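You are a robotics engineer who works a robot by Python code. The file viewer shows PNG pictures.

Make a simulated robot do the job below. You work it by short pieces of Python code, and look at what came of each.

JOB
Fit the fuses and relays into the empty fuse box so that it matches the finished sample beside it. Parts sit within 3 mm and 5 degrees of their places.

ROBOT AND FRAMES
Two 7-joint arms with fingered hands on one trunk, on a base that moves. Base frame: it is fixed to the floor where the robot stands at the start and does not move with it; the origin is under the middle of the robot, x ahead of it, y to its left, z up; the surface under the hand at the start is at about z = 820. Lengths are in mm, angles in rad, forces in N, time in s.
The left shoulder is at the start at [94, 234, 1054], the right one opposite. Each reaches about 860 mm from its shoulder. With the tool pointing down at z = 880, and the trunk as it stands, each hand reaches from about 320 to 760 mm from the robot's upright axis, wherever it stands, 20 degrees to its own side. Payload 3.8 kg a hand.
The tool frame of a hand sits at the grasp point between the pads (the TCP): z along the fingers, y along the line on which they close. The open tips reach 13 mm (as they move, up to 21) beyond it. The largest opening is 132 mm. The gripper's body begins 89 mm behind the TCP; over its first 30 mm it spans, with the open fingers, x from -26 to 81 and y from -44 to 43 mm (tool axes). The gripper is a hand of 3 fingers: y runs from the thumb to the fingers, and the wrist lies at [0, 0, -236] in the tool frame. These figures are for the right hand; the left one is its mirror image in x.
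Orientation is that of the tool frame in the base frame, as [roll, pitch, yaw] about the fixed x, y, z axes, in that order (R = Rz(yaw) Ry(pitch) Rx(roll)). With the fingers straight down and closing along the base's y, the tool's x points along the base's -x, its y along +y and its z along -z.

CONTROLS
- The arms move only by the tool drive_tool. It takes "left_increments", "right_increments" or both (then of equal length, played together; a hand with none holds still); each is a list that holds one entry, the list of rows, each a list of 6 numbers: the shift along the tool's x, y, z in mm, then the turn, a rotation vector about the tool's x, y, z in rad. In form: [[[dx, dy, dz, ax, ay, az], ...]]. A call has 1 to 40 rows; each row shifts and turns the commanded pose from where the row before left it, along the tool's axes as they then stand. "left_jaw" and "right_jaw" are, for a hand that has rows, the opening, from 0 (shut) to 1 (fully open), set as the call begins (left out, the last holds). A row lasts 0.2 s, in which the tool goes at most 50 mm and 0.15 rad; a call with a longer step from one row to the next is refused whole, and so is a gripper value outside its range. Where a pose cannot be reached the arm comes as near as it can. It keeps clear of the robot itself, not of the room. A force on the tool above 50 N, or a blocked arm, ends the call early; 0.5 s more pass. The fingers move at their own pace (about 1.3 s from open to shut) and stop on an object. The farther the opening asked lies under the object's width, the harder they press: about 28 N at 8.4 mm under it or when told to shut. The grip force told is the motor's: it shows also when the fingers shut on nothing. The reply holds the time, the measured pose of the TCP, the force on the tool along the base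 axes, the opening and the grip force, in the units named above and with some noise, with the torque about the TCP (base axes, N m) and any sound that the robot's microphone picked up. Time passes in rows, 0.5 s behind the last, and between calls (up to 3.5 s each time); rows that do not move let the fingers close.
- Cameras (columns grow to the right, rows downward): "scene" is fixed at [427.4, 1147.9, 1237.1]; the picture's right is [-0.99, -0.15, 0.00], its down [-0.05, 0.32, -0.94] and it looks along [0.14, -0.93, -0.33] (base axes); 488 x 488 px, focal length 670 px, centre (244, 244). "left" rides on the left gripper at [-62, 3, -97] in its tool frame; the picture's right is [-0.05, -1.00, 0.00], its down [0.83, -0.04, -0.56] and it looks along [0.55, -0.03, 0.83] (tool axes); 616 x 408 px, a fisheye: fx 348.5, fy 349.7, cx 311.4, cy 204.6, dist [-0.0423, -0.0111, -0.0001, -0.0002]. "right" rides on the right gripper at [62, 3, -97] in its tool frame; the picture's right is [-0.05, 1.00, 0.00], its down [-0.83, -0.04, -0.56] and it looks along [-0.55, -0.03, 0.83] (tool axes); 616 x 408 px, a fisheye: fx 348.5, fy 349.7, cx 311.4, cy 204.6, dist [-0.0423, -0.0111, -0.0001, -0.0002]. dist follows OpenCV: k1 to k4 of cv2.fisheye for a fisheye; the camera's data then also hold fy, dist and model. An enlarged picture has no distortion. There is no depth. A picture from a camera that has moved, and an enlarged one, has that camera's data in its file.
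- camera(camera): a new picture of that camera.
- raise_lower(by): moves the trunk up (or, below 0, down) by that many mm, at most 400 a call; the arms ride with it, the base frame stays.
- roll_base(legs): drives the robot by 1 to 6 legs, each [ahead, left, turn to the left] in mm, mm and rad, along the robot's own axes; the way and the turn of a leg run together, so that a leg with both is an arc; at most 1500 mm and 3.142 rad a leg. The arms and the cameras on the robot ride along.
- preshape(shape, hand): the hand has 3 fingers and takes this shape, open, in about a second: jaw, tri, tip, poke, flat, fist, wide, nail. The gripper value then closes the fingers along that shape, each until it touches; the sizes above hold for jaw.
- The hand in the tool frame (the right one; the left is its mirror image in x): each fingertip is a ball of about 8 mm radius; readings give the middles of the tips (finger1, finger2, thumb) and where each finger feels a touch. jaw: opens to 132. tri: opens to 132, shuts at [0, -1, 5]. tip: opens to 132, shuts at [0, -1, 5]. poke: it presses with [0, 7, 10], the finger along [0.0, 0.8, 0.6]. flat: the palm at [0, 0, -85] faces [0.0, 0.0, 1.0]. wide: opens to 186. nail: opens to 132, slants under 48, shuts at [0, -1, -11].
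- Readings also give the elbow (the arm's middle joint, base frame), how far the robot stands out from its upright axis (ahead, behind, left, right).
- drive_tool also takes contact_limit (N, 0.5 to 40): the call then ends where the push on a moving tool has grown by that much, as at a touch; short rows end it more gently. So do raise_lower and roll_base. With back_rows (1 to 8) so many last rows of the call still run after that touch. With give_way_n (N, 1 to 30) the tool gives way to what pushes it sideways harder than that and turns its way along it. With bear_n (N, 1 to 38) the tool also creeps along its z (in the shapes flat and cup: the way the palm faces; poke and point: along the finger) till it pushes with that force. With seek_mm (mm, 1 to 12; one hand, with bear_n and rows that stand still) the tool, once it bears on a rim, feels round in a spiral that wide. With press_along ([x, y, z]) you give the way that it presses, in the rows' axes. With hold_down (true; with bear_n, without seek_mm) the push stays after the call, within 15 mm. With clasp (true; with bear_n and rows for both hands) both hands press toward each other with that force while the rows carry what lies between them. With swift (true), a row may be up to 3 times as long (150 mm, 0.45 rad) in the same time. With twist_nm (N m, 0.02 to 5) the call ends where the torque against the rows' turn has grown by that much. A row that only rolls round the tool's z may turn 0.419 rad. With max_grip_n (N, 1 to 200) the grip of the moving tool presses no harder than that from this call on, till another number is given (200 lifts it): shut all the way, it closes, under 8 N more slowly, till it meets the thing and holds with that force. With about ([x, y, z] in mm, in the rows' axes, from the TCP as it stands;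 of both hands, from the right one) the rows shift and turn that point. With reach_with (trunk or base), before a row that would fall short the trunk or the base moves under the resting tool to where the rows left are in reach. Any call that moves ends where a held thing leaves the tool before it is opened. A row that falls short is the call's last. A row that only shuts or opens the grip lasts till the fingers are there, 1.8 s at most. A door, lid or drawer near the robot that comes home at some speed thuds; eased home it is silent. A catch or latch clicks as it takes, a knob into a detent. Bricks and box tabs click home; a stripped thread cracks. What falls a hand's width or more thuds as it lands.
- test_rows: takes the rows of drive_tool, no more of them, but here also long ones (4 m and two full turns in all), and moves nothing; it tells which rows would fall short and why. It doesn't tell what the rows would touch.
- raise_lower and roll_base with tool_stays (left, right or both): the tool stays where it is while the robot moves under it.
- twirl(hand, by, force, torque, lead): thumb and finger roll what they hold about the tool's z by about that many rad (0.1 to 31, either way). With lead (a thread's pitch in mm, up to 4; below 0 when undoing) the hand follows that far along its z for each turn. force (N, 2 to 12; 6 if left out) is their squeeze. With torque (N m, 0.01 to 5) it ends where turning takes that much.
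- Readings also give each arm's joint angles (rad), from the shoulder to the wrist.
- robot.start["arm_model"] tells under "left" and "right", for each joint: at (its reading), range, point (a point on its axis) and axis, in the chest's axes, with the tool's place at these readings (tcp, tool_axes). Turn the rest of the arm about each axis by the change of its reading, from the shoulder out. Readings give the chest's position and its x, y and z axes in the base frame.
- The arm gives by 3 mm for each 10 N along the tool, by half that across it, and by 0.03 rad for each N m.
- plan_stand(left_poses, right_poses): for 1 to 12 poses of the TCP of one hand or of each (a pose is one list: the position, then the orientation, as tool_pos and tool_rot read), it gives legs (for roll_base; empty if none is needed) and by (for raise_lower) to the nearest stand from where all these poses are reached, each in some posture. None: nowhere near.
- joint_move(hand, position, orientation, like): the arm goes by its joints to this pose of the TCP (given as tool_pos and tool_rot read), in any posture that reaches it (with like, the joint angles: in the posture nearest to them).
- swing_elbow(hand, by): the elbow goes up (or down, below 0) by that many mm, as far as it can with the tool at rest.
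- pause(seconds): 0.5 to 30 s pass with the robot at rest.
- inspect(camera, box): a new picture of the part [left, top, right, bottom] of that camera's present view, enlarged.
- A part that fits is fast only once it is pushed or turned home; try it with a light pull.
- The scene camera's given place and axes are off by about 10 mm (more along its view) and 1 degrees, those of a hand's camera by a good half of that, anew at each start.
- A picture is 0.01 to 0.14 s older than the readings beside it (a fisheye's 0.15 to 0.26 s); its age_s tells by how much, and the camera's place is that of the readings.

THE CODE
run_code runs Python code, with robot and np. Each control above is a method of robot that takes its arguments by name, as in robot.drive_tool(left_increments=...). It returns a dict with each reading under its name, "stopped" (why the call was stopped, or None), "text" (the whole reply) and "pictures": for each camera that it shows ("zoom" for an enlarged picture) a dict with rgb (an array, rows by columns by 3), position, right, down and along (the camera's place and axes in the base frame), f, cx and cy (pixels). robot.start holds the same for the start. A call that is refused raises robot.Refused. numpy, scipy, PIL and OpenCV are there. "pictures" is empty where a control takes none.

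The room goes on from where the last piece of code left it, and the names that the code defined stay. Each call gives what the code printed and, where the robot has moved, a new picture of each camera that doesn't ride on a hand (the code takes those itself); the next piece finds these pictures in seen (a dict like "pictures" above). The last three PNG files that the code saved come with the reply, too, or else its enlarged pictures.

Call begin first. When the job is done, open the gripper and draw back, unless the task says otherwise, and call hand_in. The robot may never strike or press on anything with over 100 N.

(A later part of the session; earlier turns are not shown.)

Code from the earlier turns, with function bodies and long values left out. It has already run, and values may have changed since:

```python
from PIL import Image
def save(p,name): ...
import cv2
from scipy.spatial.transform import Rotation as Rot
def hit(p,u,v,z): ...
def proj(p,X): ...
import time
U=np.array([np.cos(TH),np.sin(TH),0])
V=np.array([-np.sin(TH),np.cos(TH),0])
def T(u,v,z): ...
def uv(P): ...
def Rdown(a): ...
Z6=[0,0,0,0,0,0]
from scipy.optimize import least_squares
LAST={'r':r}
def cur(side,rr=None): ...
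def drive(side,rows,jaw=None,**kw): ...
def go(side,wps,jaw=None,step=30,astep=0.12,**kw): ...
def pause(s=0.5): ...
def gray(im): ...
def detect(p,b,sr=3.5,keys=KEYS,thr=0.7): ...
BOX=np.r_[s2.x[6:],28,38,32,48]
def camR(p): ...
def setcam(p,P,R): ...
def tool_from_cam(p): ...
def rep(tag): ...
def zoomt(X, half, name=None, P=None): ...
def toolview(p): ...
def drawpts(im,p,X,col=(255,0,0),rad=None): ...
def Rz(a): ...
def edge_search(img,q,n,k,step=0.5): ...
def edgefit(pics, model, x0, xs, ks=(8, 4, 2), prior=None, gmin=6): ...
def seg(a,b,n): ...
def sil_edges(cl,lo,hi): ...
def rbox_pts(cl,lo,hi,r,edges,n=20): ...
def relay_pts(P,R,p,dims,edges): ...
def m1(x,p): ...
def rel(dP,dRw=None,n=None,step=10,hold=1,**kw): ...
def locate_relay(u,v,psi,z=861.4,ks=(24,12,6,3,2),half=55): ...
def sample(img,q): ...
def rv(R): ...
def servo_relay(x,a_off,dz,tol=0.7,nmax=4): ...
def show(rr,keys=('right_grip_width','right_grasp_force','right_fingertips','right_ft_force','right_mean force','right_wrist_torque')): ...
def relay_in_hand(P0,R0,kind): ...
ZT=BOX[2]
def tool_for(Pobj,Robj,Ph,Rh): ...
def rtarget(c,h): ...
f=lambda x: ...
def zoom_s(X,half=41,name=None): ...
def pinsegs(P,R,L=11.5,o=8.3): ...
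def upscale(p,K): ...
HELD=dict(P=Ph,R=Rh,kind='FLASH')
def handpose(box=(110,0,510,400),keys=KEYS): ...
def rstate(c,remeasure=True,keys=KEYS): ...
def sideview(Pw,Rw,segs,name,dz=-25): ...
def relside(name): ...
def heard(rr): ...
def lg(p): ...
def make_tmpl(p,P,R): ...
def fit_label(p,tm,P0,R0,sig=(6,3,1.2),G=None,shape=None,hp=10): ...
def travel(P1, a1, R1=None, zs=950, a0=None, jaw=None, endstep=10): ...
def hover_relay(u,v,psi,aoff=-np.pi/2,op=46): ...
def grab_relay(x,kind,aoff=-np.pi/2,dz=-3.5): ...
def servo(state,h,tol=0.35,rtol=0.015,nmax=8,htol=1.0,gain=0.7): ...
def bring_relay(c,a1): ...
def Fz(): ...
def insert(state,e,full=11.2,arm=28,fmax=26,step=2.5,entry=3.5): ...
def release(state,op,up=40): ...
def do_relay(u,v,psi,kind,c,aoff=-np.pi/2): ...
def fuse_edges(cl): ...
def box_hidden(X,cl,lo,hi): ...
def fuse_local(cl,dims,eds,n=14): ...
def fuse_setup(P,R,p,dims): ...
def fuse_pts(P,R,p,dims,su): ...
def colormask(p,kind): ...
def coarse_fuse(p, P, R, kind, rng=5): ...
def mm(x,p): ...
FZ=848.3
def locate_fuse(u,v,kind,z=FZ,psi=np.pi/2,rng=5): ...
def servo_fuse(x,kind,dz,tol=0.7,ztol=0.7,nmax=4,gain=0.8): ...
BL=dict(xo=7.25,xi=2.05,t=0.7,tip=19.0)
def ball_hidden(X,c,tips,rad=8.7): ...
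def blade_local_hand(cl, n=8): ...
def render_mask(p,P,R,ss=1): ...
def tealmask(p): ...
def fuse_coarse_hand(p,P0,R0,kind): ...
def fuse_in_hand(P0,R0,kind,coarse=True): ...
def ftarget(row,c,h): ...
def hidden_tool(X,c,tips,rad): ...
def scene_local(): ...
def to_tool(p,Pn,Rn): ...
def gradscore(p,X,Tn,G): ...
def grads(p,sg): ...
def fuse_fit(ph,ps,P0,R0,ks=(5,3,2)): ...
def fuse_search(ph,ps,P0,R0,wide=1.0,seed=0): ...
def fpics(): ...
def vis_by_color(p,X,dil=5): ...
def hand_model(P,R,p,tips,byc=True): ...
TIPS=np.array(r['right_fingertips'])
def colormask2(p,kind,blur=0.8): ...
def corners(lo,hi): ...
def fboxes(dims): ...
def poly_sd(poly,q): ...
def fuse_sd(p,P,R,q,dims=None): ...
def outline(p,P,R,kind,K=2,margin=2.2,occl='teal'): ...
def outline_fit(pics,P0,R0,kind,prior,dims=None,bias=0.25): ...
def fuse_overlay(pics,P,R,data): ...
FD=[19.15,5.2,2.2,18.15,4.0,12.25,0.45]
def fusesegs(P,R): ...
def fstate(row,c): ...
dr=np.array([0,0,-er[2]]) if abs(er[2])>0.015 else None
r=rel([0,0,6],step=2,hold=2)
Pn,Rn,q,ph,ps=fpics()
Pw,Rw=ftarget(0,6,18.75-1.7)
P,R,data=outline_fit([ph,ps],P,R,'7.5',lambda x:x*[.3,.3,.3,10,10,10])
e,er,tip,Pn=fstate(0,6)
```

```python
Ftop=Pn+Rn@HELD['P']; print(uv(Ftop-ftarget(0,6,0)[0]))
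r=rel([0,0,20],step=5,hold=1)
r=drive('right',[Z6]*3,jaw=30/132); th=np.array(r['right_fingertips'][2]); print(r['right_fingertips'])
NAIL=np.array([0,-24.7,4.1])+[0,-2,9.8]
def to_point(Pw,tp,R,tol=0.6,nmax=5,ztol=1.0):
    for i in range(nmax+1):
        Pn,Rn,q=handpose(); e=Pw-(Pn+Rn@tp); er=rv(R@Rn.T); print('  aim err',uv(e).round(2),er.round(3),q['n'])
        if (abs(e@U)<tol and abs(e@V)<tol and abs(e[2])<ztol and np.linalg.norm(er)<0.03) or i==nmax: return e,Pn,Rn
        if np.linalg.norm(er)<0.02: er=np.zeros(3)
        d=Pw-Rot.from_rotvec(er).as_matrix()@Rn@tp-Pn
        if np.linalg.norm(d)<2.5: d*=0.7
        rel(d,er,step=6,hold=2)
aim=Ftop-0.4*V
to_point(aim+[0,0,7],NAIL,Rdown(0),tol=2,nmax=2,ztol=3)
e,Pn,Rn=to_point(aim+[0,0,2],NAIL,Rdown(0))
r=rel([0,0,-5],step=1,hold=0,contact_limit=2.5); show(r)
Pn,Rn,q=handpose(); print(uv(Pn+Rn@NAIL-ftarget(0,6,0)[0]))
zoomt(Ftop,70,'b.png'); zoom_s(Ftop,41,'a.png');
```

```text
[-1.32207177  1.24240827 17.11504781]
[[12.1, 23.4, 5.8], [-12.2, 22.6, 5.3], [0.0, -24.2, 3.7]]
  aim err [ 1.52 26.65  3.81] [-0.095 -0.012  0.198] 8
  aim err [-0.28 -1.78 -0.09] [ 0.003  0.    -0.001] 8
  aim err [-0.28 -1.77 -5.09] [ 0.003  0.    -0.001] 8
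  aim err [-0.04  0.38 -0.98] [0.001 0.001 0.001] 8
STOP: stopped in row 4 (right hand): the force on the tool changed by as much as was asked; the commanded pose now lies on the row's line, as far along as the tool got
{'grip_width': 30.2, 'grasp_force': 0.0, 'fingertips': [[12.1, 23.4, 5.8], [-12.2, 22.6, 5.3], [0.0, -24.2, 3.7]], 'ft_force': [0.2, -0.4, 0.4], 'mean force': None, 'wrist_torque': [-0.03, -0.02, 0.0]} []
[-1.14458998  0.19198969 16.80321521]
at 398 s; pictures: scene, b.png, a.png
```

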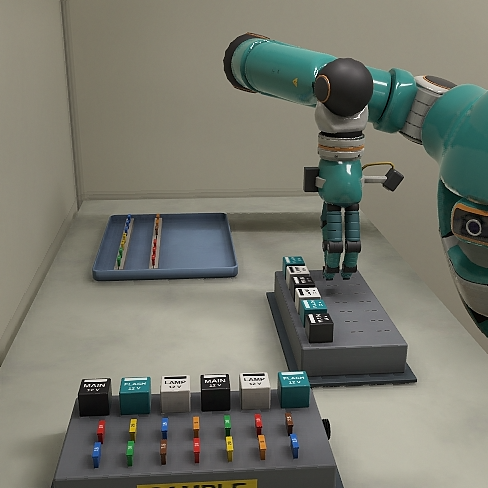

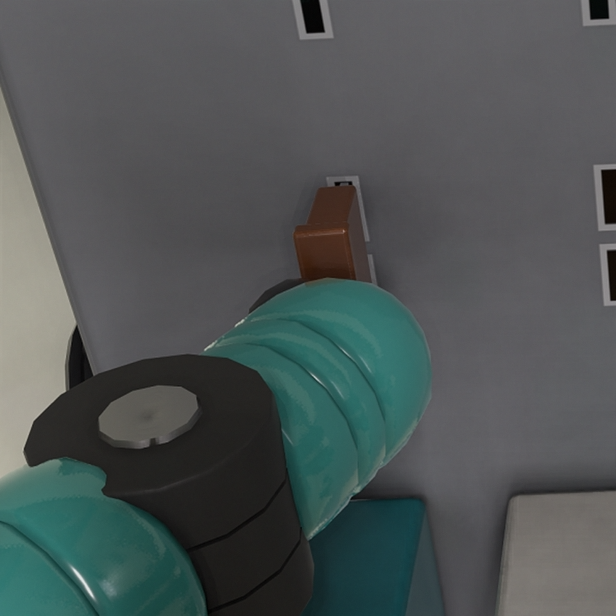

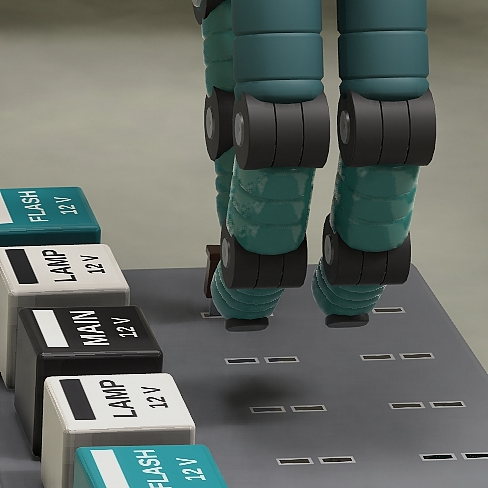

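```python
ims=[]
for i in range(9):
    Pn,Rn,q=handpose(); n_=uv(Pn+Rn@NAIL-ftarget(0,6,0)[0]); lat=-0.3*(n_[0]*U+(n_[1]+0.4)*V)
    r=rel(lat+[0,0,-1.6],step=0.8,hold=2,contact_limit=12); h=heard(r)
    Pn,Rn,q=handpose(); print(uv(Pn+Rn@NAIL-ftarget(0,6,0)[0]).round(2),Fz(),r['right_fingertips'][2],r.get('right_touch'),h)
    ims.append(cv2.resize(zoomt(ftarget(0,6,12)[0],52)['rgb'],(400,400)))
    if h or Fz()[2]>18: break
Image.fromarray(np.hstack(ims[-4:])).save('a.png')
```

```text
[-1.76 -0.69 16.73] [ 1.03 -0.04  4.75] [0.0, -24.2, 3.7] [None, None, [-4.6, -25.3, 14.2]] []
[-1.38 -1.57 16.06] [ 0.23 -0.86  4.09] [-0.1, -25.4, 3.6] [None, None, [-2.7, -27.1, 14.2]] []
[-0.71 -0.24 15.03] [-1.31  0.23  5.84] [-0.4, -24.3, 3.8] [None, None, [0.7, -25.8, 13.9]] []
[-0.65  0.04 14.76] [-0.91 -0.45  6.51] [-0.4, -24.3, 3.8] [None, None, [1.7, -24.7, 14.4]] []
[-0.7  -1.1  14.24] [-1.27 -0.55  9.05] [0.0, -24.0, 3.3] [None, None, [0.9, -26.8, 14.2]] []
[-0.42 -0.15 11.45] [-0.06 -0.27  7.62] [0.2, -25.0, 4.2] [None, None, [0.1, -26.5, 14.0]] ['heard: snap']
at 406 s; pictures: scene, a.png
```

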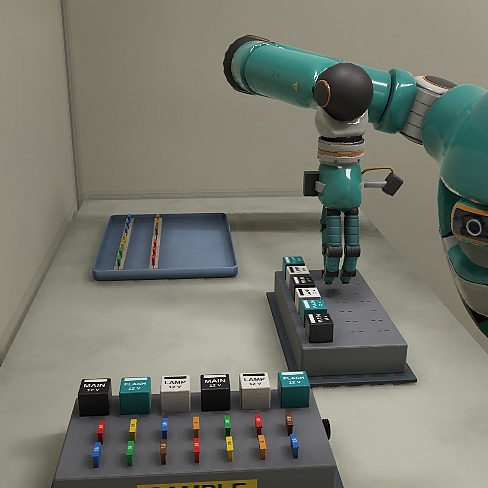

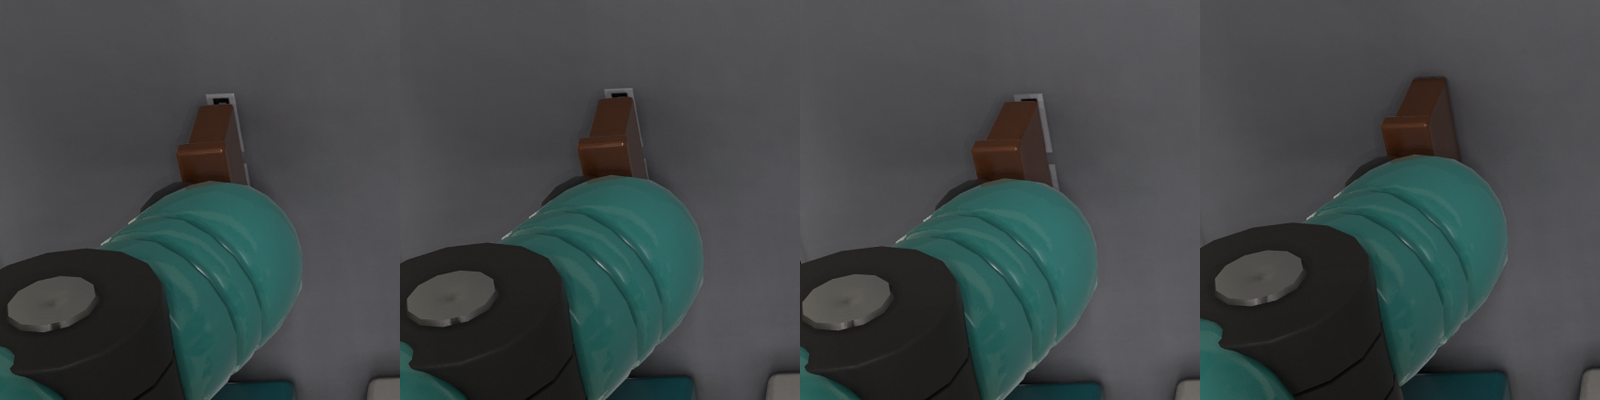

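```python
r=rel([0,0,15],step=4,hold=1)
Pf,Rf=ftarget(0,6,12.3)
go('right',[(Pf+[0,0,22],Rdown(0))]); pause(0.6)
Pn,Rn,q=handpose(); z=zoomt(Pf-[0,0,5],52); h1=setcam(z,q['position'],camR(q))
go('right',[(Pf+[0,0,22]+25*V,Rdown(0))]); pause(0.6)
Pn,Rn,q=handpose(); z=zoomt(Pf-[0,0,5],52); h2=setcam(z,q['position'],camR(q))
go('right',[(Pf+[0,0,80]+25*V,Rdown(0))]); pause(0.6)
s1=zoom_s(Pf-[0,0,5])
pics=[h1,h2,s1]; data=[outline(p,Pf,Rf,'7.5') for p in pics]
def f(x):
    P=Pf+x[:3]; R=Rot.from_rotvec(x[3:6]).as_matrix()@Rf; d=[x[6],x[7],x[8],x[9],x[10],x[11],x[12]]
    return np.concatenate([(fuse_sd(p,P,R,q,d)+0.25)[~oc] for p,(q,oc) in zip(pics,data)]+[(x[6:]-FD)*0.5])
s=least_squares(f,np.r_[np.zeros(6),FD],loss='soft_l1',f_scale=0.5,x_scale=[1,1,1,.05,.05,.05]+[1]*7)
print(uv(s.x[:3]).round(2),uv(s.x[3:6]).round(3),s.x[6:].round(2),np.median(abs(s.fun)))
P=Pf+s.x[:3]; R=Rot.from_rotvec(s.x[3:6]).as_matrix()@Rf
Image.fromarray(np.hstack([fuse_overlay([h1,s1],P,R,[data[0],data[2]]),fuse_overlay([h2],P,R,[data[1]])])).save('a.png')
```

```text
[ 0.17 -0.1  -0.23] [ 0.011 -0.002  0.   ] [18.87  5.15  2.52 17.91  3.72 12.38  0.36] 0.3580716514313753
at 412 s; pictures: scene, a.png
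```

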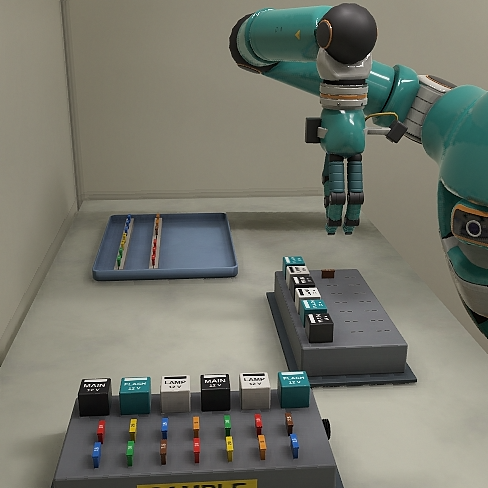

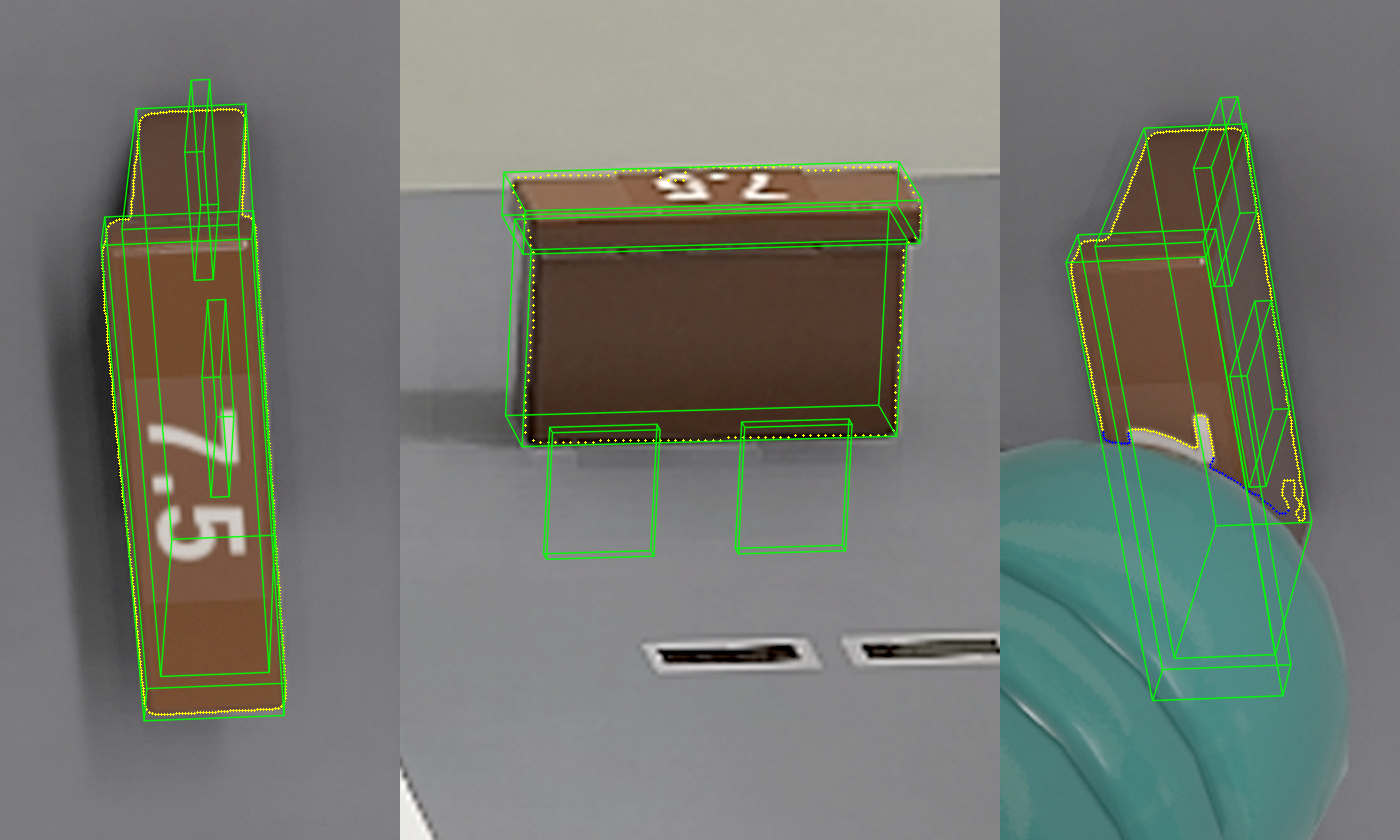

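```python
FD=[19.0,5.12,2.45,18.0,3.75,12.3,0.4]; FDE=[19.15,5.2,2.3,18.15,3.95,12.5,0.4]
def locate_fuse(u,v,kind,z=FZ,psi=np.pi/2,rng=5):
    p=zoomt(T(u,v,z-4),52); P=T(u,v,z); c=coarse_fuse(p,P,Rz(psi),kind,rng); P=hit(p,*c,z); x0=np.r_[uv(P),psi]
    su=fuse_setup(P,Rz(psi),p,FDE); m=lambda x,p: fuse_pts(T(*x[:3]),Rz(x[3]),p,FDE,su)
    x,s,_=edgefit([p],m,x0,[1,1,1,.05],ks=(7,4,2),prior=lambda x:np.array([(x[2]-z)*1.0]))
    im=p['rgb'].copy(); drawpts(im,p,m(x,p)[0],(0,255,0),rad=0.06)
    return x,p,im,np.median(abs(s.fun))
def approach_fuse(u,v,kind,dz):
    travel(T(u,v,876),np.pi/2,zs=935,jaw=14/132,endstep=15)
    x=np.array([u,v,FZ,np.pi/2])
    x,p,im,e=servo_fuse(x,kind,16,tol=1.3,ztol=2.5,nmax=2)
    x,p,im,e=servo_fuse(x,kind,dz,tol=0.6,ztol=0.7,nmax=10,gain=0.6)
    Pt_,Rt0=tool_from_cam(p); HELD.update(P=Rt0.T@(T(*x[:3])-Pt_),R=Rt0.T@Rz(x[3]),kind=kind); HELD['R0']=Rdown(0).T@Rz(0); print(HELD['P'].round(2))
    return x,im
def hand_only(prior=(.3,.3,.6,10,20,10)):
    ph=toolview(zoomt(cur('right')[0]+[0,0,-6],52))
    P,R,data=outline_fit([ph],HELD['P'],HELD['R'],HELD['kind'],lambda x:x*np.array(prior)); HELD.update(P=P,R=R)
    print('  inhand',P.round(2),(rv(R@HELD['R0'].T)*1000).round(0)); return fuse_overlay([ph],P,R,data)
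x,im=approach_fuse(795,-177,'15',2.8)
ims=[hand_only()]
r=drive('right',[Z6]*4,jaw=0,max_grip_n=5); show(r); ims.append(hand_only())
r=pause(2); show(r); ims.append(hand_only())
Image.fromarray(np.hstack(ims)).save('a.png')
```

```text
fuse [ 794.7 -175.3  848.3] 90.5 0.2 err [ 1.18  1.93 -9.65] [-0.002  0.001  0.005]
 fuse [ 794.7 -175.9  848.3] 90.4 0.19 err [-0.18 -1.32  0.83] [-0.001 -0.001  0.004]
 fuse [ 795.5 -176.8  847.6] 90.4 0.29 err [-0.16 -0.04 -0.37] [-0.    -0.002  0.004]
 fuse [ 795.5 -176.6  847.3] 90.4 0.23 err [ -0.13   0.11 -13.84] [-0.    -0.002  0.004]
 fuse [ 795.8 -176.7  848.3] 90.6 0.29 err [ 0.29 -0.92  0.35] [ 0.003 -0.003  0.005]
 fuse [ 795.1 -175.7  848.9] 90.5 0.2 err [0.4  0.01 0.66] [ 0.001 -0.003  0.005]
[-0.01 -0.61  2.13]
  inhand [ 0.23 -0.55  1.64] [15. 12. -7.]
{'grip_width': 2.4, 'grasp_force': 5.0, 'fingertips': [[12.2, 9.4, 5.3], [-11.7, 8.7, 4.8], [0.0, -8.6, 3.7]], 'ft_force': [0.4, 0.3, 0.0], 'mean force': [-0.09, -0.28, 0.21], 'wrist_torque': [-0.01, 0.02, 0.02]} ['right_touch: [[9.0, 2.7, 3.2], [-10.2, 1.9, 3.6], [0.7, -1.9, 3.2]]']
  inhand [ 1.97  0.9  -2.61] [72. 60.  2.]
{'grip_width': 2.0, 'grasp_force': 5.0, 'fingertips': [[12.2, 9.4, 5.3], [-11.7, 8.7, 4.8], [0.0, -8.6, 3.7]], 'ft_force': [0.2, -0.1, 0.5], 'mean force': [-0.09, -0.01, -0.15], 'wrist_torque': [0.02, 0.0, -0.02]} ['right_touch: [[9.1, 3.3, 2.7], [-9.9, 3.2, 3.1], [0.0, -1.6, 3.4]]']
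  inhand [ 2.02  0.84 -2.55] [74. 65. -0.]
at 424 s; pictures: scene, a.png
```

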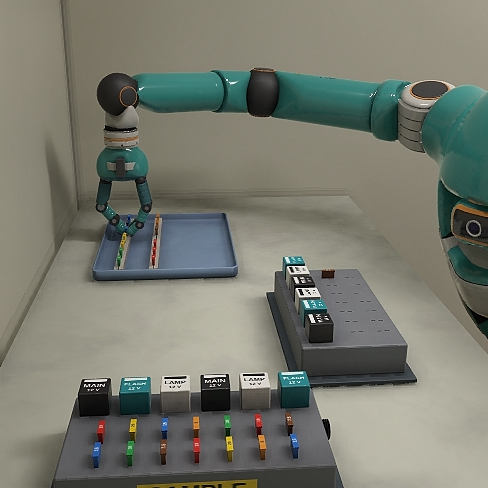

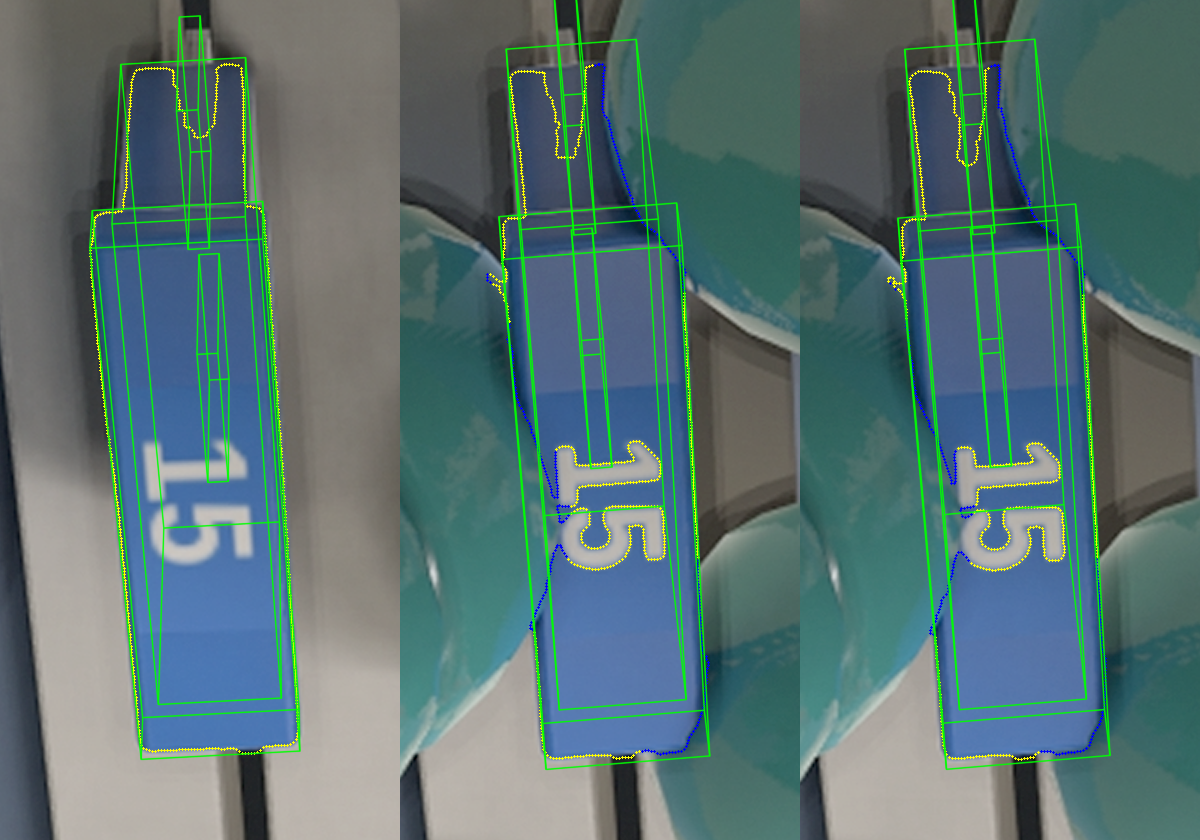

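```python
from scipy.optimize import differential_evolution
def robust_fit(pics,P0,R0,kind,bnd,sig,blades=True,bias=0.25):
    data=[outline(p,P0,R0,kind) for p in pics]; pose_=lambda x:(P0+x[:3],Rot.from_rotvec(x[3:]).as_matrix()@R0)
    sub=[(q[::2],oc[::2]) if k==0 else (q,oc) for k,(q,oc) in enumerate(data)]; sig=np.array(sig); bnd=np.array(bnd)
    useb=blades and len(pics)>1
    if useb:
        ps=pics[1]; XS_,TS_=scene_local(); XS_,TS_=XS_[:48],TS_[:48]; m=~hidden_tool(XS_@R0.T+P0,np.array(ps['position']),TIPS,8.6); XS_,TS_=XS_[m],TS_[m]; Gs=grads(ps,0.9)
    def cost(x,s0):
        P,R=pose_(x); c=((x/sig)**2).sum()
        for k,(p,(q,oc)) in enumerate(zip(pics,sub)):
            if not len(q): continue
            s_=s0 if k==0 else s0*0.6; d=fuse_sd(p,P,R,q)+bias
            c+=-(np.where(oc,0.4,1.0)*np.exp(-d*d/(2*s_*s_))).sum()*(1 if k==0 else 0.6)+0.4*(d>2*s_).sum()
        if useb and len(XS_): c-=0.8*gradscore(ps,XS_@R.T+P,TS_@R.T,Gs).sum()
        return c
    s=differential_evolution(cost,list(zip(-bnd,bnd)),args=(1.3,),popsize=8,maxiter=50,seed=1,tol=2e-3,polish=False,x0=np.zeros(6))
    from scipy.optimize import minimize
    sc_=np.array([1,1,1,.05,.05,.05]); x0=s.x/sc_
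    s2=minimize(lambda y:cost(y*sc_,0.8),x0,method='Nelder-Mead',options=dict(initial_simplex=np.vstack([x0,x0+0.12*np.eye(6)]),xatol=0.005,fatol=0.01,maxfev=700))
    return pose_(s2.x*sc_)+(data,-s2.fun)
def hand_only(bnd=(1,1.8,1.5,.16,.03,.08),sig=(.4,2,.6,.15,.015,.08)):
    ph=toolview(zoomt(cur('right')[0]+[0,0,-6],52))
    P,R,data,s_=robust_fit([ph],HELD['P'],HELD['R'],HELD['kind'],bnd,sig); HELD.update(P=P,R=R)
    print('  inhand',P.round(2),(rv(R@HELD['R0'].T)*1000).round(0),round(s_)); return fuse_overlay([ph],P,R,data)
def fstate(row,c,bnd=(.6,.7,.8,.07,.02,.04),sig=(.3,1,.4,.08,.012,.04),blades=True):
    global TIPS
    TIPS=np.array(LAST['r']['right_fingertips'])
    Pn,Rn,q,ph,ps=fpics()
    P,R,data,s_=robust_fit([ph,ps],HELD['P'],HELD['R'],HELD['kind'],bnd,sig,blades)
    HELD.update(P=P,R=R,im=fuse_overlay([ph,ps],P,R,data),ph=ph,ps=ps,q=q)
    Pw=Pn+Rn@P; Rw=Rn@R; tip=Pw+Rw@np.array([0,0,-BL['tip']]); e=tip-ftarget(row,c,0)[0]; er=rv(Rw@Rz(BOX[3]).T)
    print('  tip err',uv(e).round(2),'rot',(uv(er)*1000).round(0),'inhand',P.round(1),(rv(R@HELD['R0'].T)*1000).round(0),round(s_),'n',q['n'],'F',Fz())
    return e,er,tip,Pn
HELD.update(P=np.array([0,0.3,2.0]),R=HELD['R0'])
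t0=time.time(); ims=[hand_only()]; print(time.time()-t0)
r=rel([0,0,10],step=2.5,hold=0); r=rel([0,0,20],step=10,hold=1); show(r); ims.append(hand_only())
Pg,Rg=tool_for(*ftarget(1,6,18.75+14),HELD['P'],HELD['R'])
travel(Pg,0,Rg,zs=935,endstep=10); show(LAST['r'])
fstate(1,6,(1.2,1.2,1.5,.1,.05,.08),(1,1,1,.1,.04,.08)); ims.append(HELD['im'])
Image.fromarray(np.hstack(ims)).save('a.png'); save(HELD['q'],'b.png')
```

```text
inhand [-0.13  0.74  1.18] [154.  -4.   6.] 88
3.1920740604400635
{'grip_width': 1.3, 'grasp_force': 5.3, 'fingertips': [[11.8, 8.2, 5.3], [-12.1, 8.1, 4.6], [0.0, -8.6, 3.7]], 'ft_force': [-0.8, 0.6, -0.2], 'mean force': None, 'wrist_torque': [0.01, -0.01, -0.03]} ['right_touch: [[8.8, 3.1, 2.0], [-9.3, 1.5, 3.5], [1.0, -3.2, 2.9]]']
  inhand [ 0.03 -0.35  0.22] [40.  4. 24.] 62
{'grip_width': 1.1, 'grasp_force': 4.7, 'fingertips': [[12.0, 8.8, 4.7], [-12.1, 9.0, 5.3], [-0.7, -8.3, 4.1]], 'ft_force': [-0.1, 1.1, 1.1], 'mean force': [0.04, 0.26, 0.1], 'wrist_torque': [-0.01, 0.02, 0.01]} ['right_touch: [[8.6, 3.5, 3.1], [-9.9, 2.4, 2.7], [-0.4, -0.9, 2.9]]']
  tip err [-0.4   1.55 15.74] rot [85. 23. 12.] inhand [ 0.2  0.9 -1.2] [-49.  19.  13.] 72 n 4 F [0.04 0.26 0.1 ]
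at 431 s; pictures: scene, a.png, b.png
```

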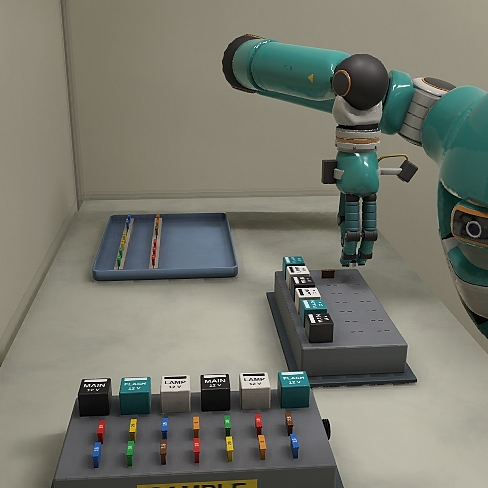

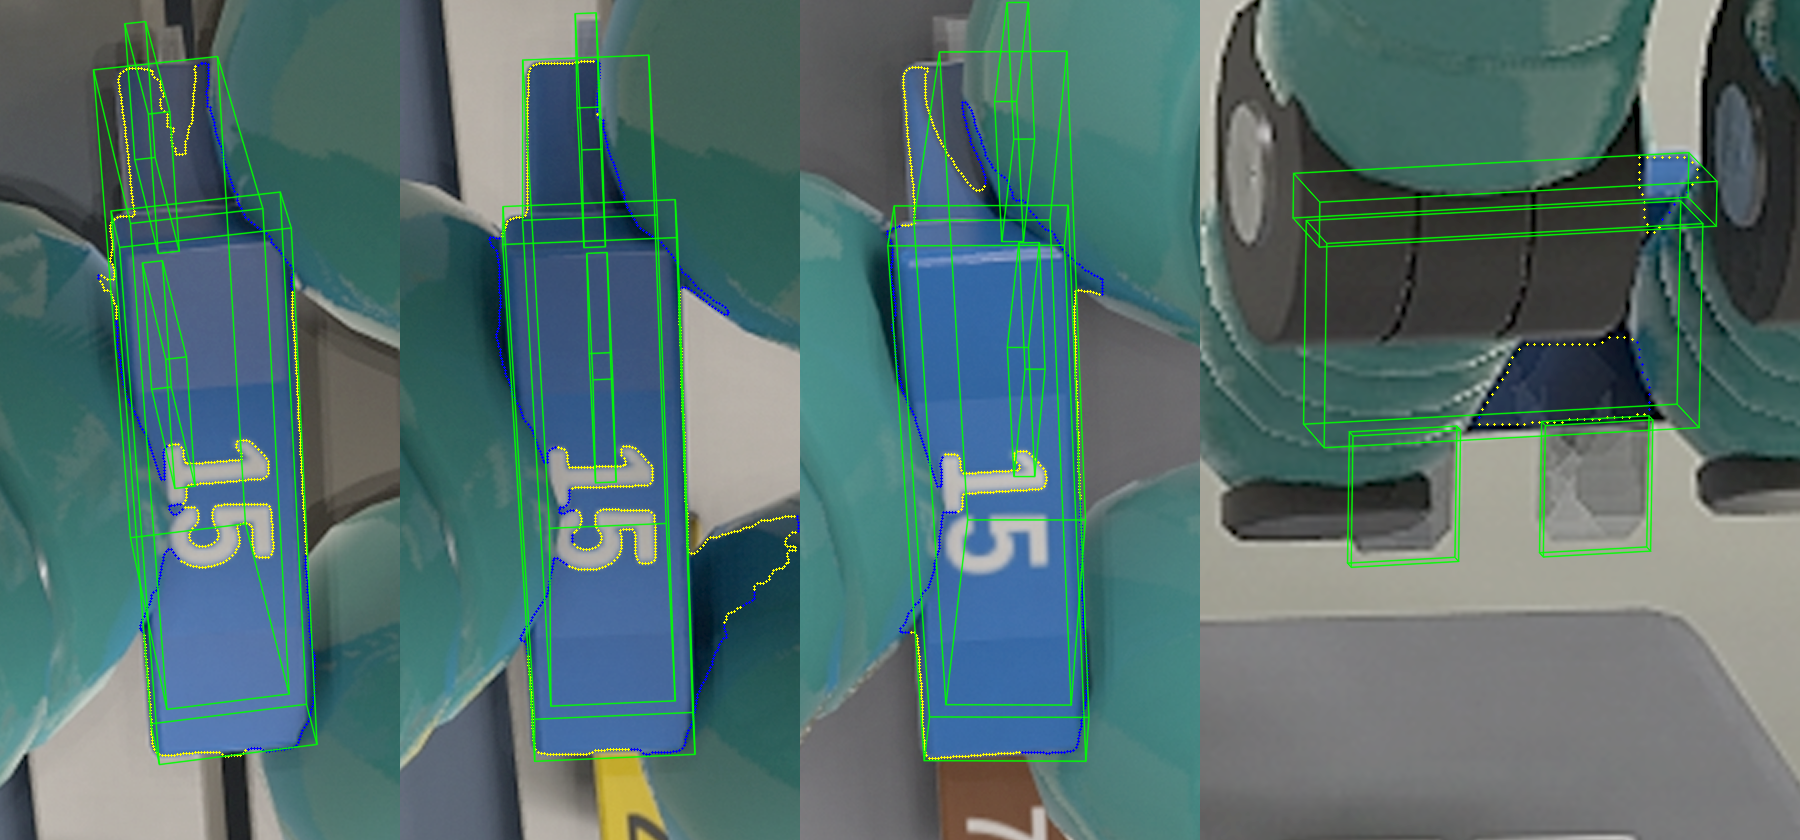

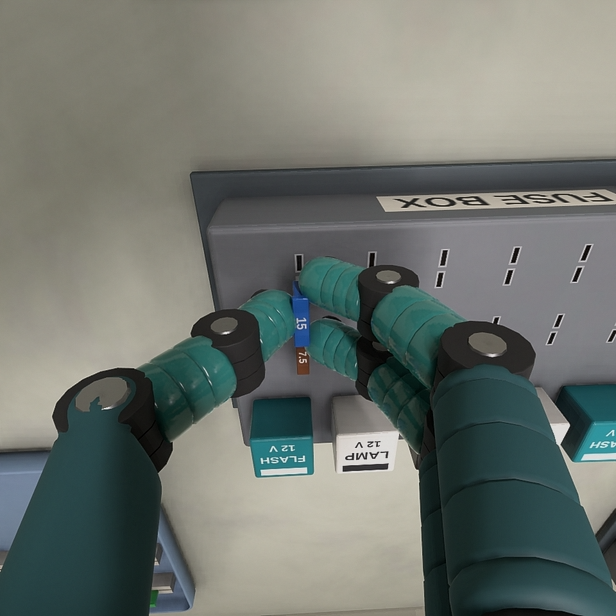

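```python
def hand_groups(cl):
    # fuse frame; camera at -x side. returns list of (points,tangents,weight)
    L,W,Hc,Lb,Wb,H,r=19.05,5.15,2.45,18.05,3.8,12.3,0.4; G=[]
    def add(lo,hi,e,n,w):
        X,Tn=rbox_pts(cl,lo,hi,r,[e],n); G.append([X,Tn,w])
    cap=((-L/2,-W/2,-Hc),(L/2,W/2,0)); body=((-Lb/2,-Wb/2,-H),(Lb/2,Wb/2,-Hc))
    for e in sil_edges(cl,*cap):
        ax,o,s0,s1=e
        if ax==0: add(*cap,e,40,1.5)
        elif ax==1 and s0==1: add(*cap,e,14,1.0)
        elif ax==2: add(*cap,e,5,0.3)
    for e in sil_edges(cl,*body):
        ax,o,s0,s1=e
        if ax==2 and s0==0: add(*body,e,20,1.5)
        elif ax==1 and s0==0 and s1==0: add(*body,e,14,1.2)
    for sx in(-1,1): G.append([*seg((sx*LBL,-2,0),(sx*LBL,2,0),10),0.4])
    for sy in(-1,1): G.append([*seg((-Lb/2+0.0,sy*2.0,-Hc),(-Lb/2,sy*2.45,-Hc),3),0.0])
    for sy in(-1,1): G.append([*seg((-BL['xo'],sy*0.35,-16.0),(-BL['xo'],sy*0.35,-17.9),5),0.3])
    for g in G:
        m=~box_hidden(g[0],cl,(-L/2-.15,-W/2-.15,-Hc-.15),(L/2+.15,W/2+.15,0)) | (g[0][:,2]>-Hc-0.1)
        g[0],g[1]=g[0][m],g[1][m]
    return G
LBL=4.35
def scene_groups():
    G=[]; zt=-BL['tip']
    for sx in(1,-1):
        G+=[[*seg((sx*BL['xi'],0,-13.4),(sx*BL['xi'],0,zt+1),10),0.6],[*seg((sx*BL['xo'],0,-13.4),(sx*BL['xo'],0,zt+1),10),0.6],[*seg((sx*(BL['xi']+1),0.3,zt),(sx*(BL['xo']-1),0.3,zt),8),0.4]]
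    G+=[[*seg((-8.8,1.75,-12.25),(8.8,1.75,-12.25),36),2.5]]
    return G
def flat(G,P,R,p,hid):
    Xs=[];Ts=[];Ws=[]
    for X,Tn,w in G:
        if len(X)==0 or w==0: continue
        m=~hid(X@R.T+P); 
        if m.sum()==0: continue
        Xs.append(X[m]);Ts.append(Tn[m]);Ws.append(np.full(m.sum(),w/len(X)*min(len(X)/m.sum(),2)))
    return np.vstack(Xs),np.vstack(Ts),np.concatenate(Ws)
TG=np.stack(np.meshgrid(np.arange(-3.8,3.81,0.12),np.arange(-0.9,2.01,0.12),[0.],indexing='ij'),-1).reshape(-1,3)
def text_tmpl(p,P,R):
    t=sample(cv2.GaussianBlur(gray(p['rgb']),(0,0),1.2),proj(p,TG@R.T+P)); t-=t.mean(); return t/np.linalg.norm(t)
def gfit(ph,ps,P0,R0,bnd,sig,tt=None):
    from scipy.optimize import minimize
    pose_=lambda x:(P0+x[:3],Rot.from_rotvec(x[3:]).as_matrix()@R0); sig=np.array(sig); bnd=np.array(bnd)
    Gs_={s:grads(ph,s) for s in(2.0,1.0)}; gi=cv2.GaussianBlur(gray(ph['rgb']),(0,0),1.2)
    if ps is not None: Hs_={2.0:grads(ps,1.2),1.0:grads(ps,0.8)}
    def build(x):
        P,R=pose_(x); a=flat(hand_groups(R.T@(ph['position']-P)),P,R,ph,lambda X:ball_hidden(X,np.array(ph['position']),TIPS,8.1))
        b=None if ps is None else flat(scene_groups(),P,R,ps,lambda X:hidden_tool(X,np.array(ps['position']),TIPS,8.4))
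        return a,b
    def cost(x,s_,M):
        P,R=pose_(x); X,Tn,w=M[0]; c=0.03*((x/sig)**2).sum()-(gsc(ph,X@R.T+P,Tn@R.T,Gs_[s_])*w).sum()
        if tt is not None:
            a=sample(gi,proj(ph,TG@R.T+P)); a=a-a.mean(); c-=4*(a@tt)/np.linalg.norm(a)
        if ps is not None:
            X,Tn,w=M[1]; c-=(gsc(ps,X@R.T+P,Tn@R.T,Hs_[s_])*w).sum()
        return c
    M=build(np.zeros(6))
    s=differential_evolution(cost,list(zip(-bnd,bnd)),args=(2.0,M),popsize=14,maxiter=90,seed=1,tol=1e-3,polish=False,x0=np.zeros(6))
    sc_=np.array([1,1,1,.05,.05,.05]); x=s.x; M=build(x)
    for s_ in(2.0,1.0):
        x0=x/sc_; s2=minimize(lambda y:cost(y*sc_,s_,M),x0,method='Nelder-Mead',options=dict(initial_simplex=np.vstack([x0,x0+0.1*np.eye(6)]),xatol=0.004,fatol=0.001,maxfev=600)); x=s2.x*sc_
    P,R=pose_(x); ims=[]
    for k,p in enumerate([ph] if ps is None else [ph,ps]):
        K=2 if k==0 else 5; u_=upscale(p,K); im=(255*(u_['rgb']/255.)**0.7).astype(np.uint8); drawpts(im,u_,M[k][0]@R.T+P,(0,255,0) if k==0 else (255,0,0),rad=0.05); w=150 if k==0 else 250
        c=proj(u_,P+R@[0,0,-5 if k==0 else -14])[0].astype(int); ims.append(np.pad(im,((600,600),(600,600),(0,0)))[c[1]+600-380:c[1]+600+440,c[0]+600-w:c[0]+600+w])
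    return P,R,-s2.fun,np.hstack(ims)
def gsc(p,X,Tn,G):
    q=proj(p,X); t=proj(p,X+0.1*Tn)-q; t/=np.linalg.norm(t,axis=1)[:,None]; qq=q.astype(np.float32)
    gx=cv2.remap(G[0],qq[:,0:1].copy(),qq[:,1:2].copy(),cv2.INTER_LINEAR)[:,0]; gy=cv2.remap(G[1],qq[:,0:1].copy(),qq[:,1:2].copy(),cv2.INTER_LINEAR)[:,0]
    gn=np.linalg.norm(-t[:,1:2]*gx+t[:,0:1]*gy,axis=1); gt=np.linalg.norm(t[:,0:1]*gx+t[:,1:2]*gy,axis=1); g=np.maximum(gn-1.0*gt,0)
    return g/(g+0.06)
t0=time.time()
P,R,s_,im=gfit(HELD['ph'],HELD['ps'],np.array([0.2,0.3,-0.5]),Rot.from_rotvec([0.05,0,0]).as_matrix()@HELD['R0'],(1.5,1.5,2.5,.12,.05,.08),(1,1,2,.1,.03,.08))
print(P.round(2),(rv(R@HELD['R0'].T)*1000).round(0),s_,time.time()-t0); Image.fromarray(im).save('a.png')
```

```text
[ 0.04  1.   -1.17] [69. 36. 19.] 7.85641372738779 1.3104240894317627
at 431 s; pictures: a.png
```

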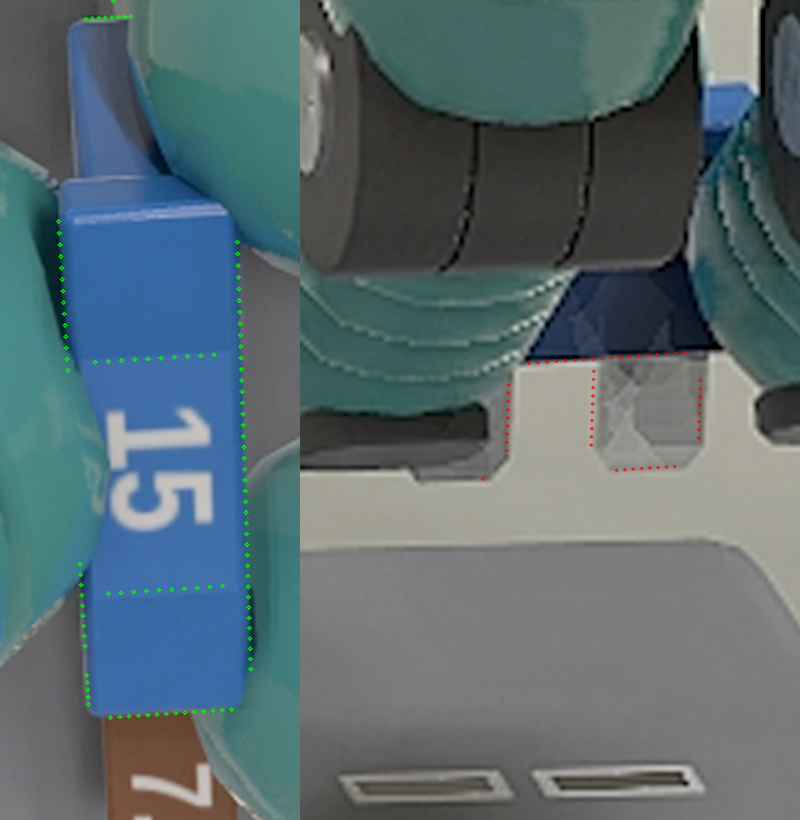

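```python
def hand_groups(cl):
    L,W,Hc,Lb,Wb,H,r=19.05,5.15,2.45,18.05,3.8,12.3,0.4; G=[]
    def add(b,e,n,w):
        X,Tn=rbox_pts(cl,*b,r,[e],n); G.append([X,Tn,w])
    cap=((-L/2,-W/2,-Hc),(L/2,W/2,0)); body=((-Lb/2,-Wb/2,-H),(Lb/2,Wb/2,-Hc))
    for sy in(0,1):
        add(cap,(0,[1,2],sy,1),40,1.5); add(cap,(2,[0,1],0,sy),5,0.3); add(body,(2,[0,1],0,sy),20,1.5)
    add(cap,(1,[0,2],1,1),14,1.0); add(body,(1,[0,2],0,0),14,1.2)
    for sx in(-1,1): G.append([*seg((sx*LBL,-2,0),(sx*LBL,2,0),10),0.4])
    for sy in(-1,1): G.append([*seg((-BL['xo'],sy*0.35,-16.0),(-BL['xo'],sy*0.35,-17.9),5),0.3])
    for g in G:
        m=~box_hidden(g[0],cl,(-L/2-.15,-W/2-.15,-Hc-.15),(L/2+.15,W/2+.15,0)) | (g[0][:,2]>-Hc-0.1)
        g[0],g[1]=g[0][m],g[1][m]
    return G
P,R,s_,im=gfit(HELD['ph'],HELD['ps'],P,R,(1,1,1,.08,.05,.05),(1,1,2,.1,.03,.08))
print(P.round(2),(rv(R@HELD['R0'].T)*1000).round(0),s_)
HELD.update(P=P,R=R,tt=text_tmpl(HELD['ph'],P,R)); ims=[im]
def fstate(row,c,bnd=(.6,1.0,.7,.08,.02,.05),sig=(.3,1,.3,.08,.01,.04),scene=True):
    global TIPS
    TIPS=np.array(LAST['r']['right_fingertips'])
    Pn,Rn,q,ph,ps=fpics()
    P,R,s_,im=gfit(ph,ps if scene else None,HELD['P'],HELD['R'],bnd,sig,HELD.get('tt'))
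    HELD.update(P=P,R=R,im=im,ph=ph,ps=ps,q=q)
    Pw=Pn+Rn@P; Rw=Rn@R; tip=Pw+Rw@np.array([0,0,-BL['tip']]); e=tip-ftarget(row,c,0)[0]; er=rv(Rw@Rz(BOX[3]).T)
    print('  tip err',uv(e).round(2),'rot',(uv(er)*1000).round(0),'inhand',P.round(1),(rv(R@HELD['R0'].T)*1000).round(0),round(s_,1),'n',q['n'],'F',Fz())
    return e,er,tip,Pn
servo(lambda:fstate(1,6),6,tol=1.0,nmax=3,rtol=0.03); ims.append(HELD['im'])
Image.fromarray(np.hstack(ims)).save('a.png')
ok,e=servo(lambda:fstate(1,6),1.8,tol=0.55,nmax=6,rtol=0.03); print(ok)
Image.fromarray(HELD['im']).save('b.png')
```

```text
[ 0.02  0.98 -1.16] [70. 39. 21.] 8.54527737776821
  tip err [-0.5  -0.58 15.67] rot [-35.  40.   4.] inhand [ 0.   1.  -1.2] [71. 38. 22.] 12.5 n 4 F [0.04 0.26 0.1 ]
  tip err [ 0.82 -0.88  5.59] rot [ -1. -14. -35.] inhand [-0.   0.8 -1.4] [74. 26. 61.] 11.9 n 4 F [ 0.02  0.57 -0.02]
  tip err [0.1  0.64 7.53] rot [10. -7. -9.] inhand [-0.   0.8 -1.3] [65. 20. 63.] 9.5 n 4 F [ 0.22 -0.22  0.67]
  tip err [0.14 0.75 7.66] rot [ 18. -16.  -1.] inhand [ 0.1  0.7 -1.4] [57. 11. 54.] 9.6 n 4 F [ 0.22 -0.22  0.67]
  tip err [0.01 0.93 0.77] rot [23. -4.  5.] inhand [-0.6  0.8 -0.7] [33.  9. 56.] 10.6 n 4 F [ 0.17 -0.04  0.45]
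  tip err [-0.13  0.    2.06] rot [-61.  16.  14.] inhand [-0.2  1.2 -1.2] [98. 29. 37.] 11.1 n 3 F [ 0.12  0.03 -0.16]
  tip err [0.25 0.21 1.97] rot [-17.   4. -13.] inhand [-0.6  1.2 -1.2] [112.  30.  55.] 11.8 n 4 F [-0.03  0.41 -0.06]
True
at 435 s; pictures: scene, a.png, b.png
```

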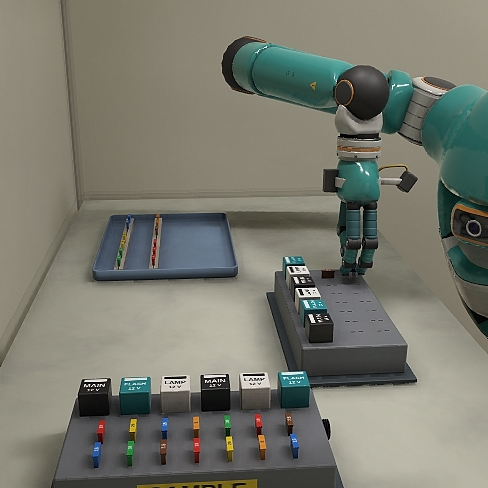

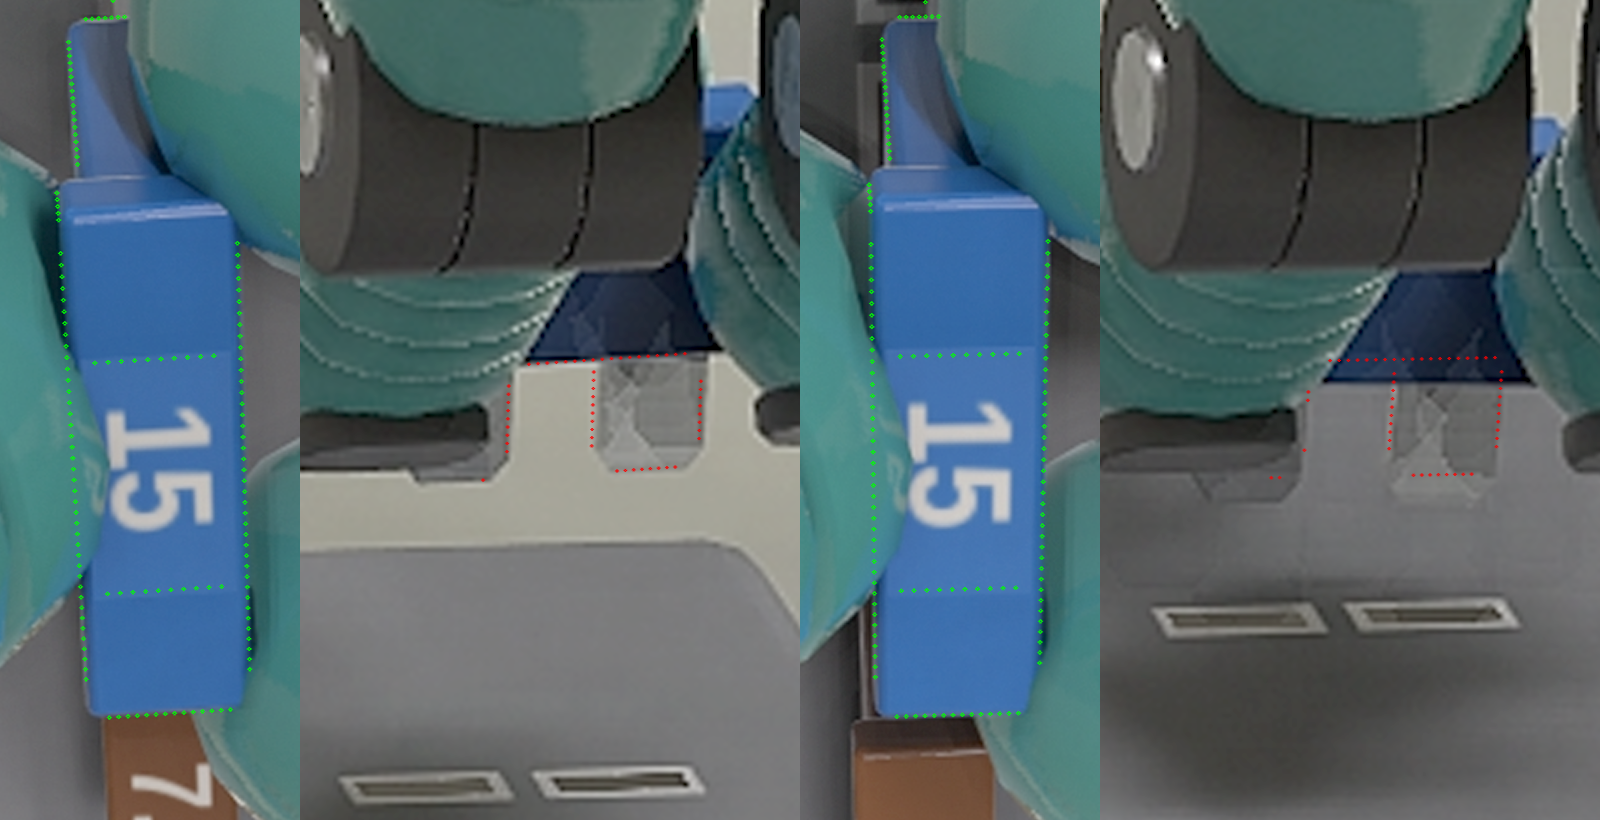

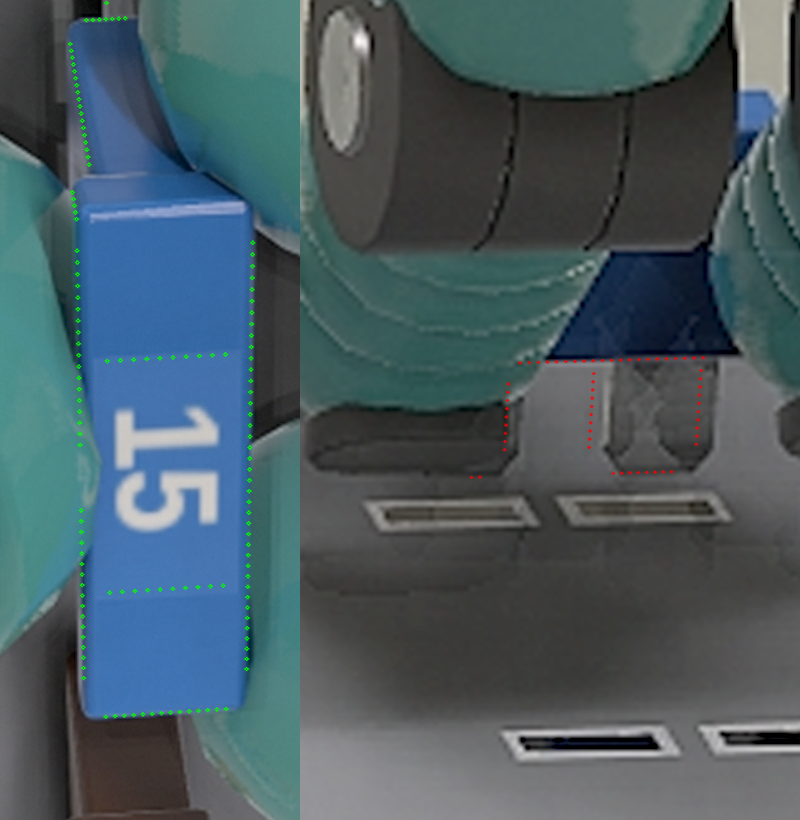

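```python
print(HELD['q']['rms'],HELD['q']['dx'].round(4),[(k,round(s,2),d.round(2)) for k,_,s,d in detect(HELD['q'],BOX,sr=1.0)])
r=rel(0.4*U-0.15*V+[0,0,-5],step=0.8,hold=0,contact_limit=2.5); show(r); print(heard(r))
e,er,tip,Pn=fstate(1,6,bnd=(1,1.0,1,.08,.03,.05)); print(Pn[2]-ZT); Image.fromarray(HELD['im']).save('b.png')
```

```text
0.06394252358635631 [ 8.819e-01 -3.683e-01  1.896e-01  2.000e-04  6.000e-04 -2.200e-03] [(('f', 0, 2), np.float32(0.93), array([0.01, 0.06])), (('f', 1, 2), np.float32(0.94), array([-0.04, -0.05])), (('f', 1, 3), np.float32(0.95), array([ 0.01, -0.01])), (('f', 1, 4), np.float32(0.89), array([0.02, 0.01]))]
STOP: stopped in row 7 (right hand): the force on the tool changed by as much as was asked; the commanded pose now lies on the row's line, as far along as the tool got
{'grip_width': 1.1, 'grasp_force': 4.5, 'fingertips': [[12.0, 8.8, 4.7], [-11.9, 7.8, 4.8], [0.0, -7.6, 3.9]], 'ft_force': [0.4, 0.4, 0.7], 'mean force': None, 'wrist_torque': [-0.03, 0.01, 0.0]} ['right_touch: [[8.4, 3.2, 4.6], [-10.3, 2.5, 3.2], [1.0, -1.3, 3.1]]']
[]
  tip err [ 0.3  -0.16 -0.93] rot [ 8. 23. -2.] inhand [-0.4  1.1 -2.2] [85. 47. 44.] 12.0 n 3 F [0.4 0.4 0.7]
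15.553906382671812
at 437 s; pictures: scene, b.png
```

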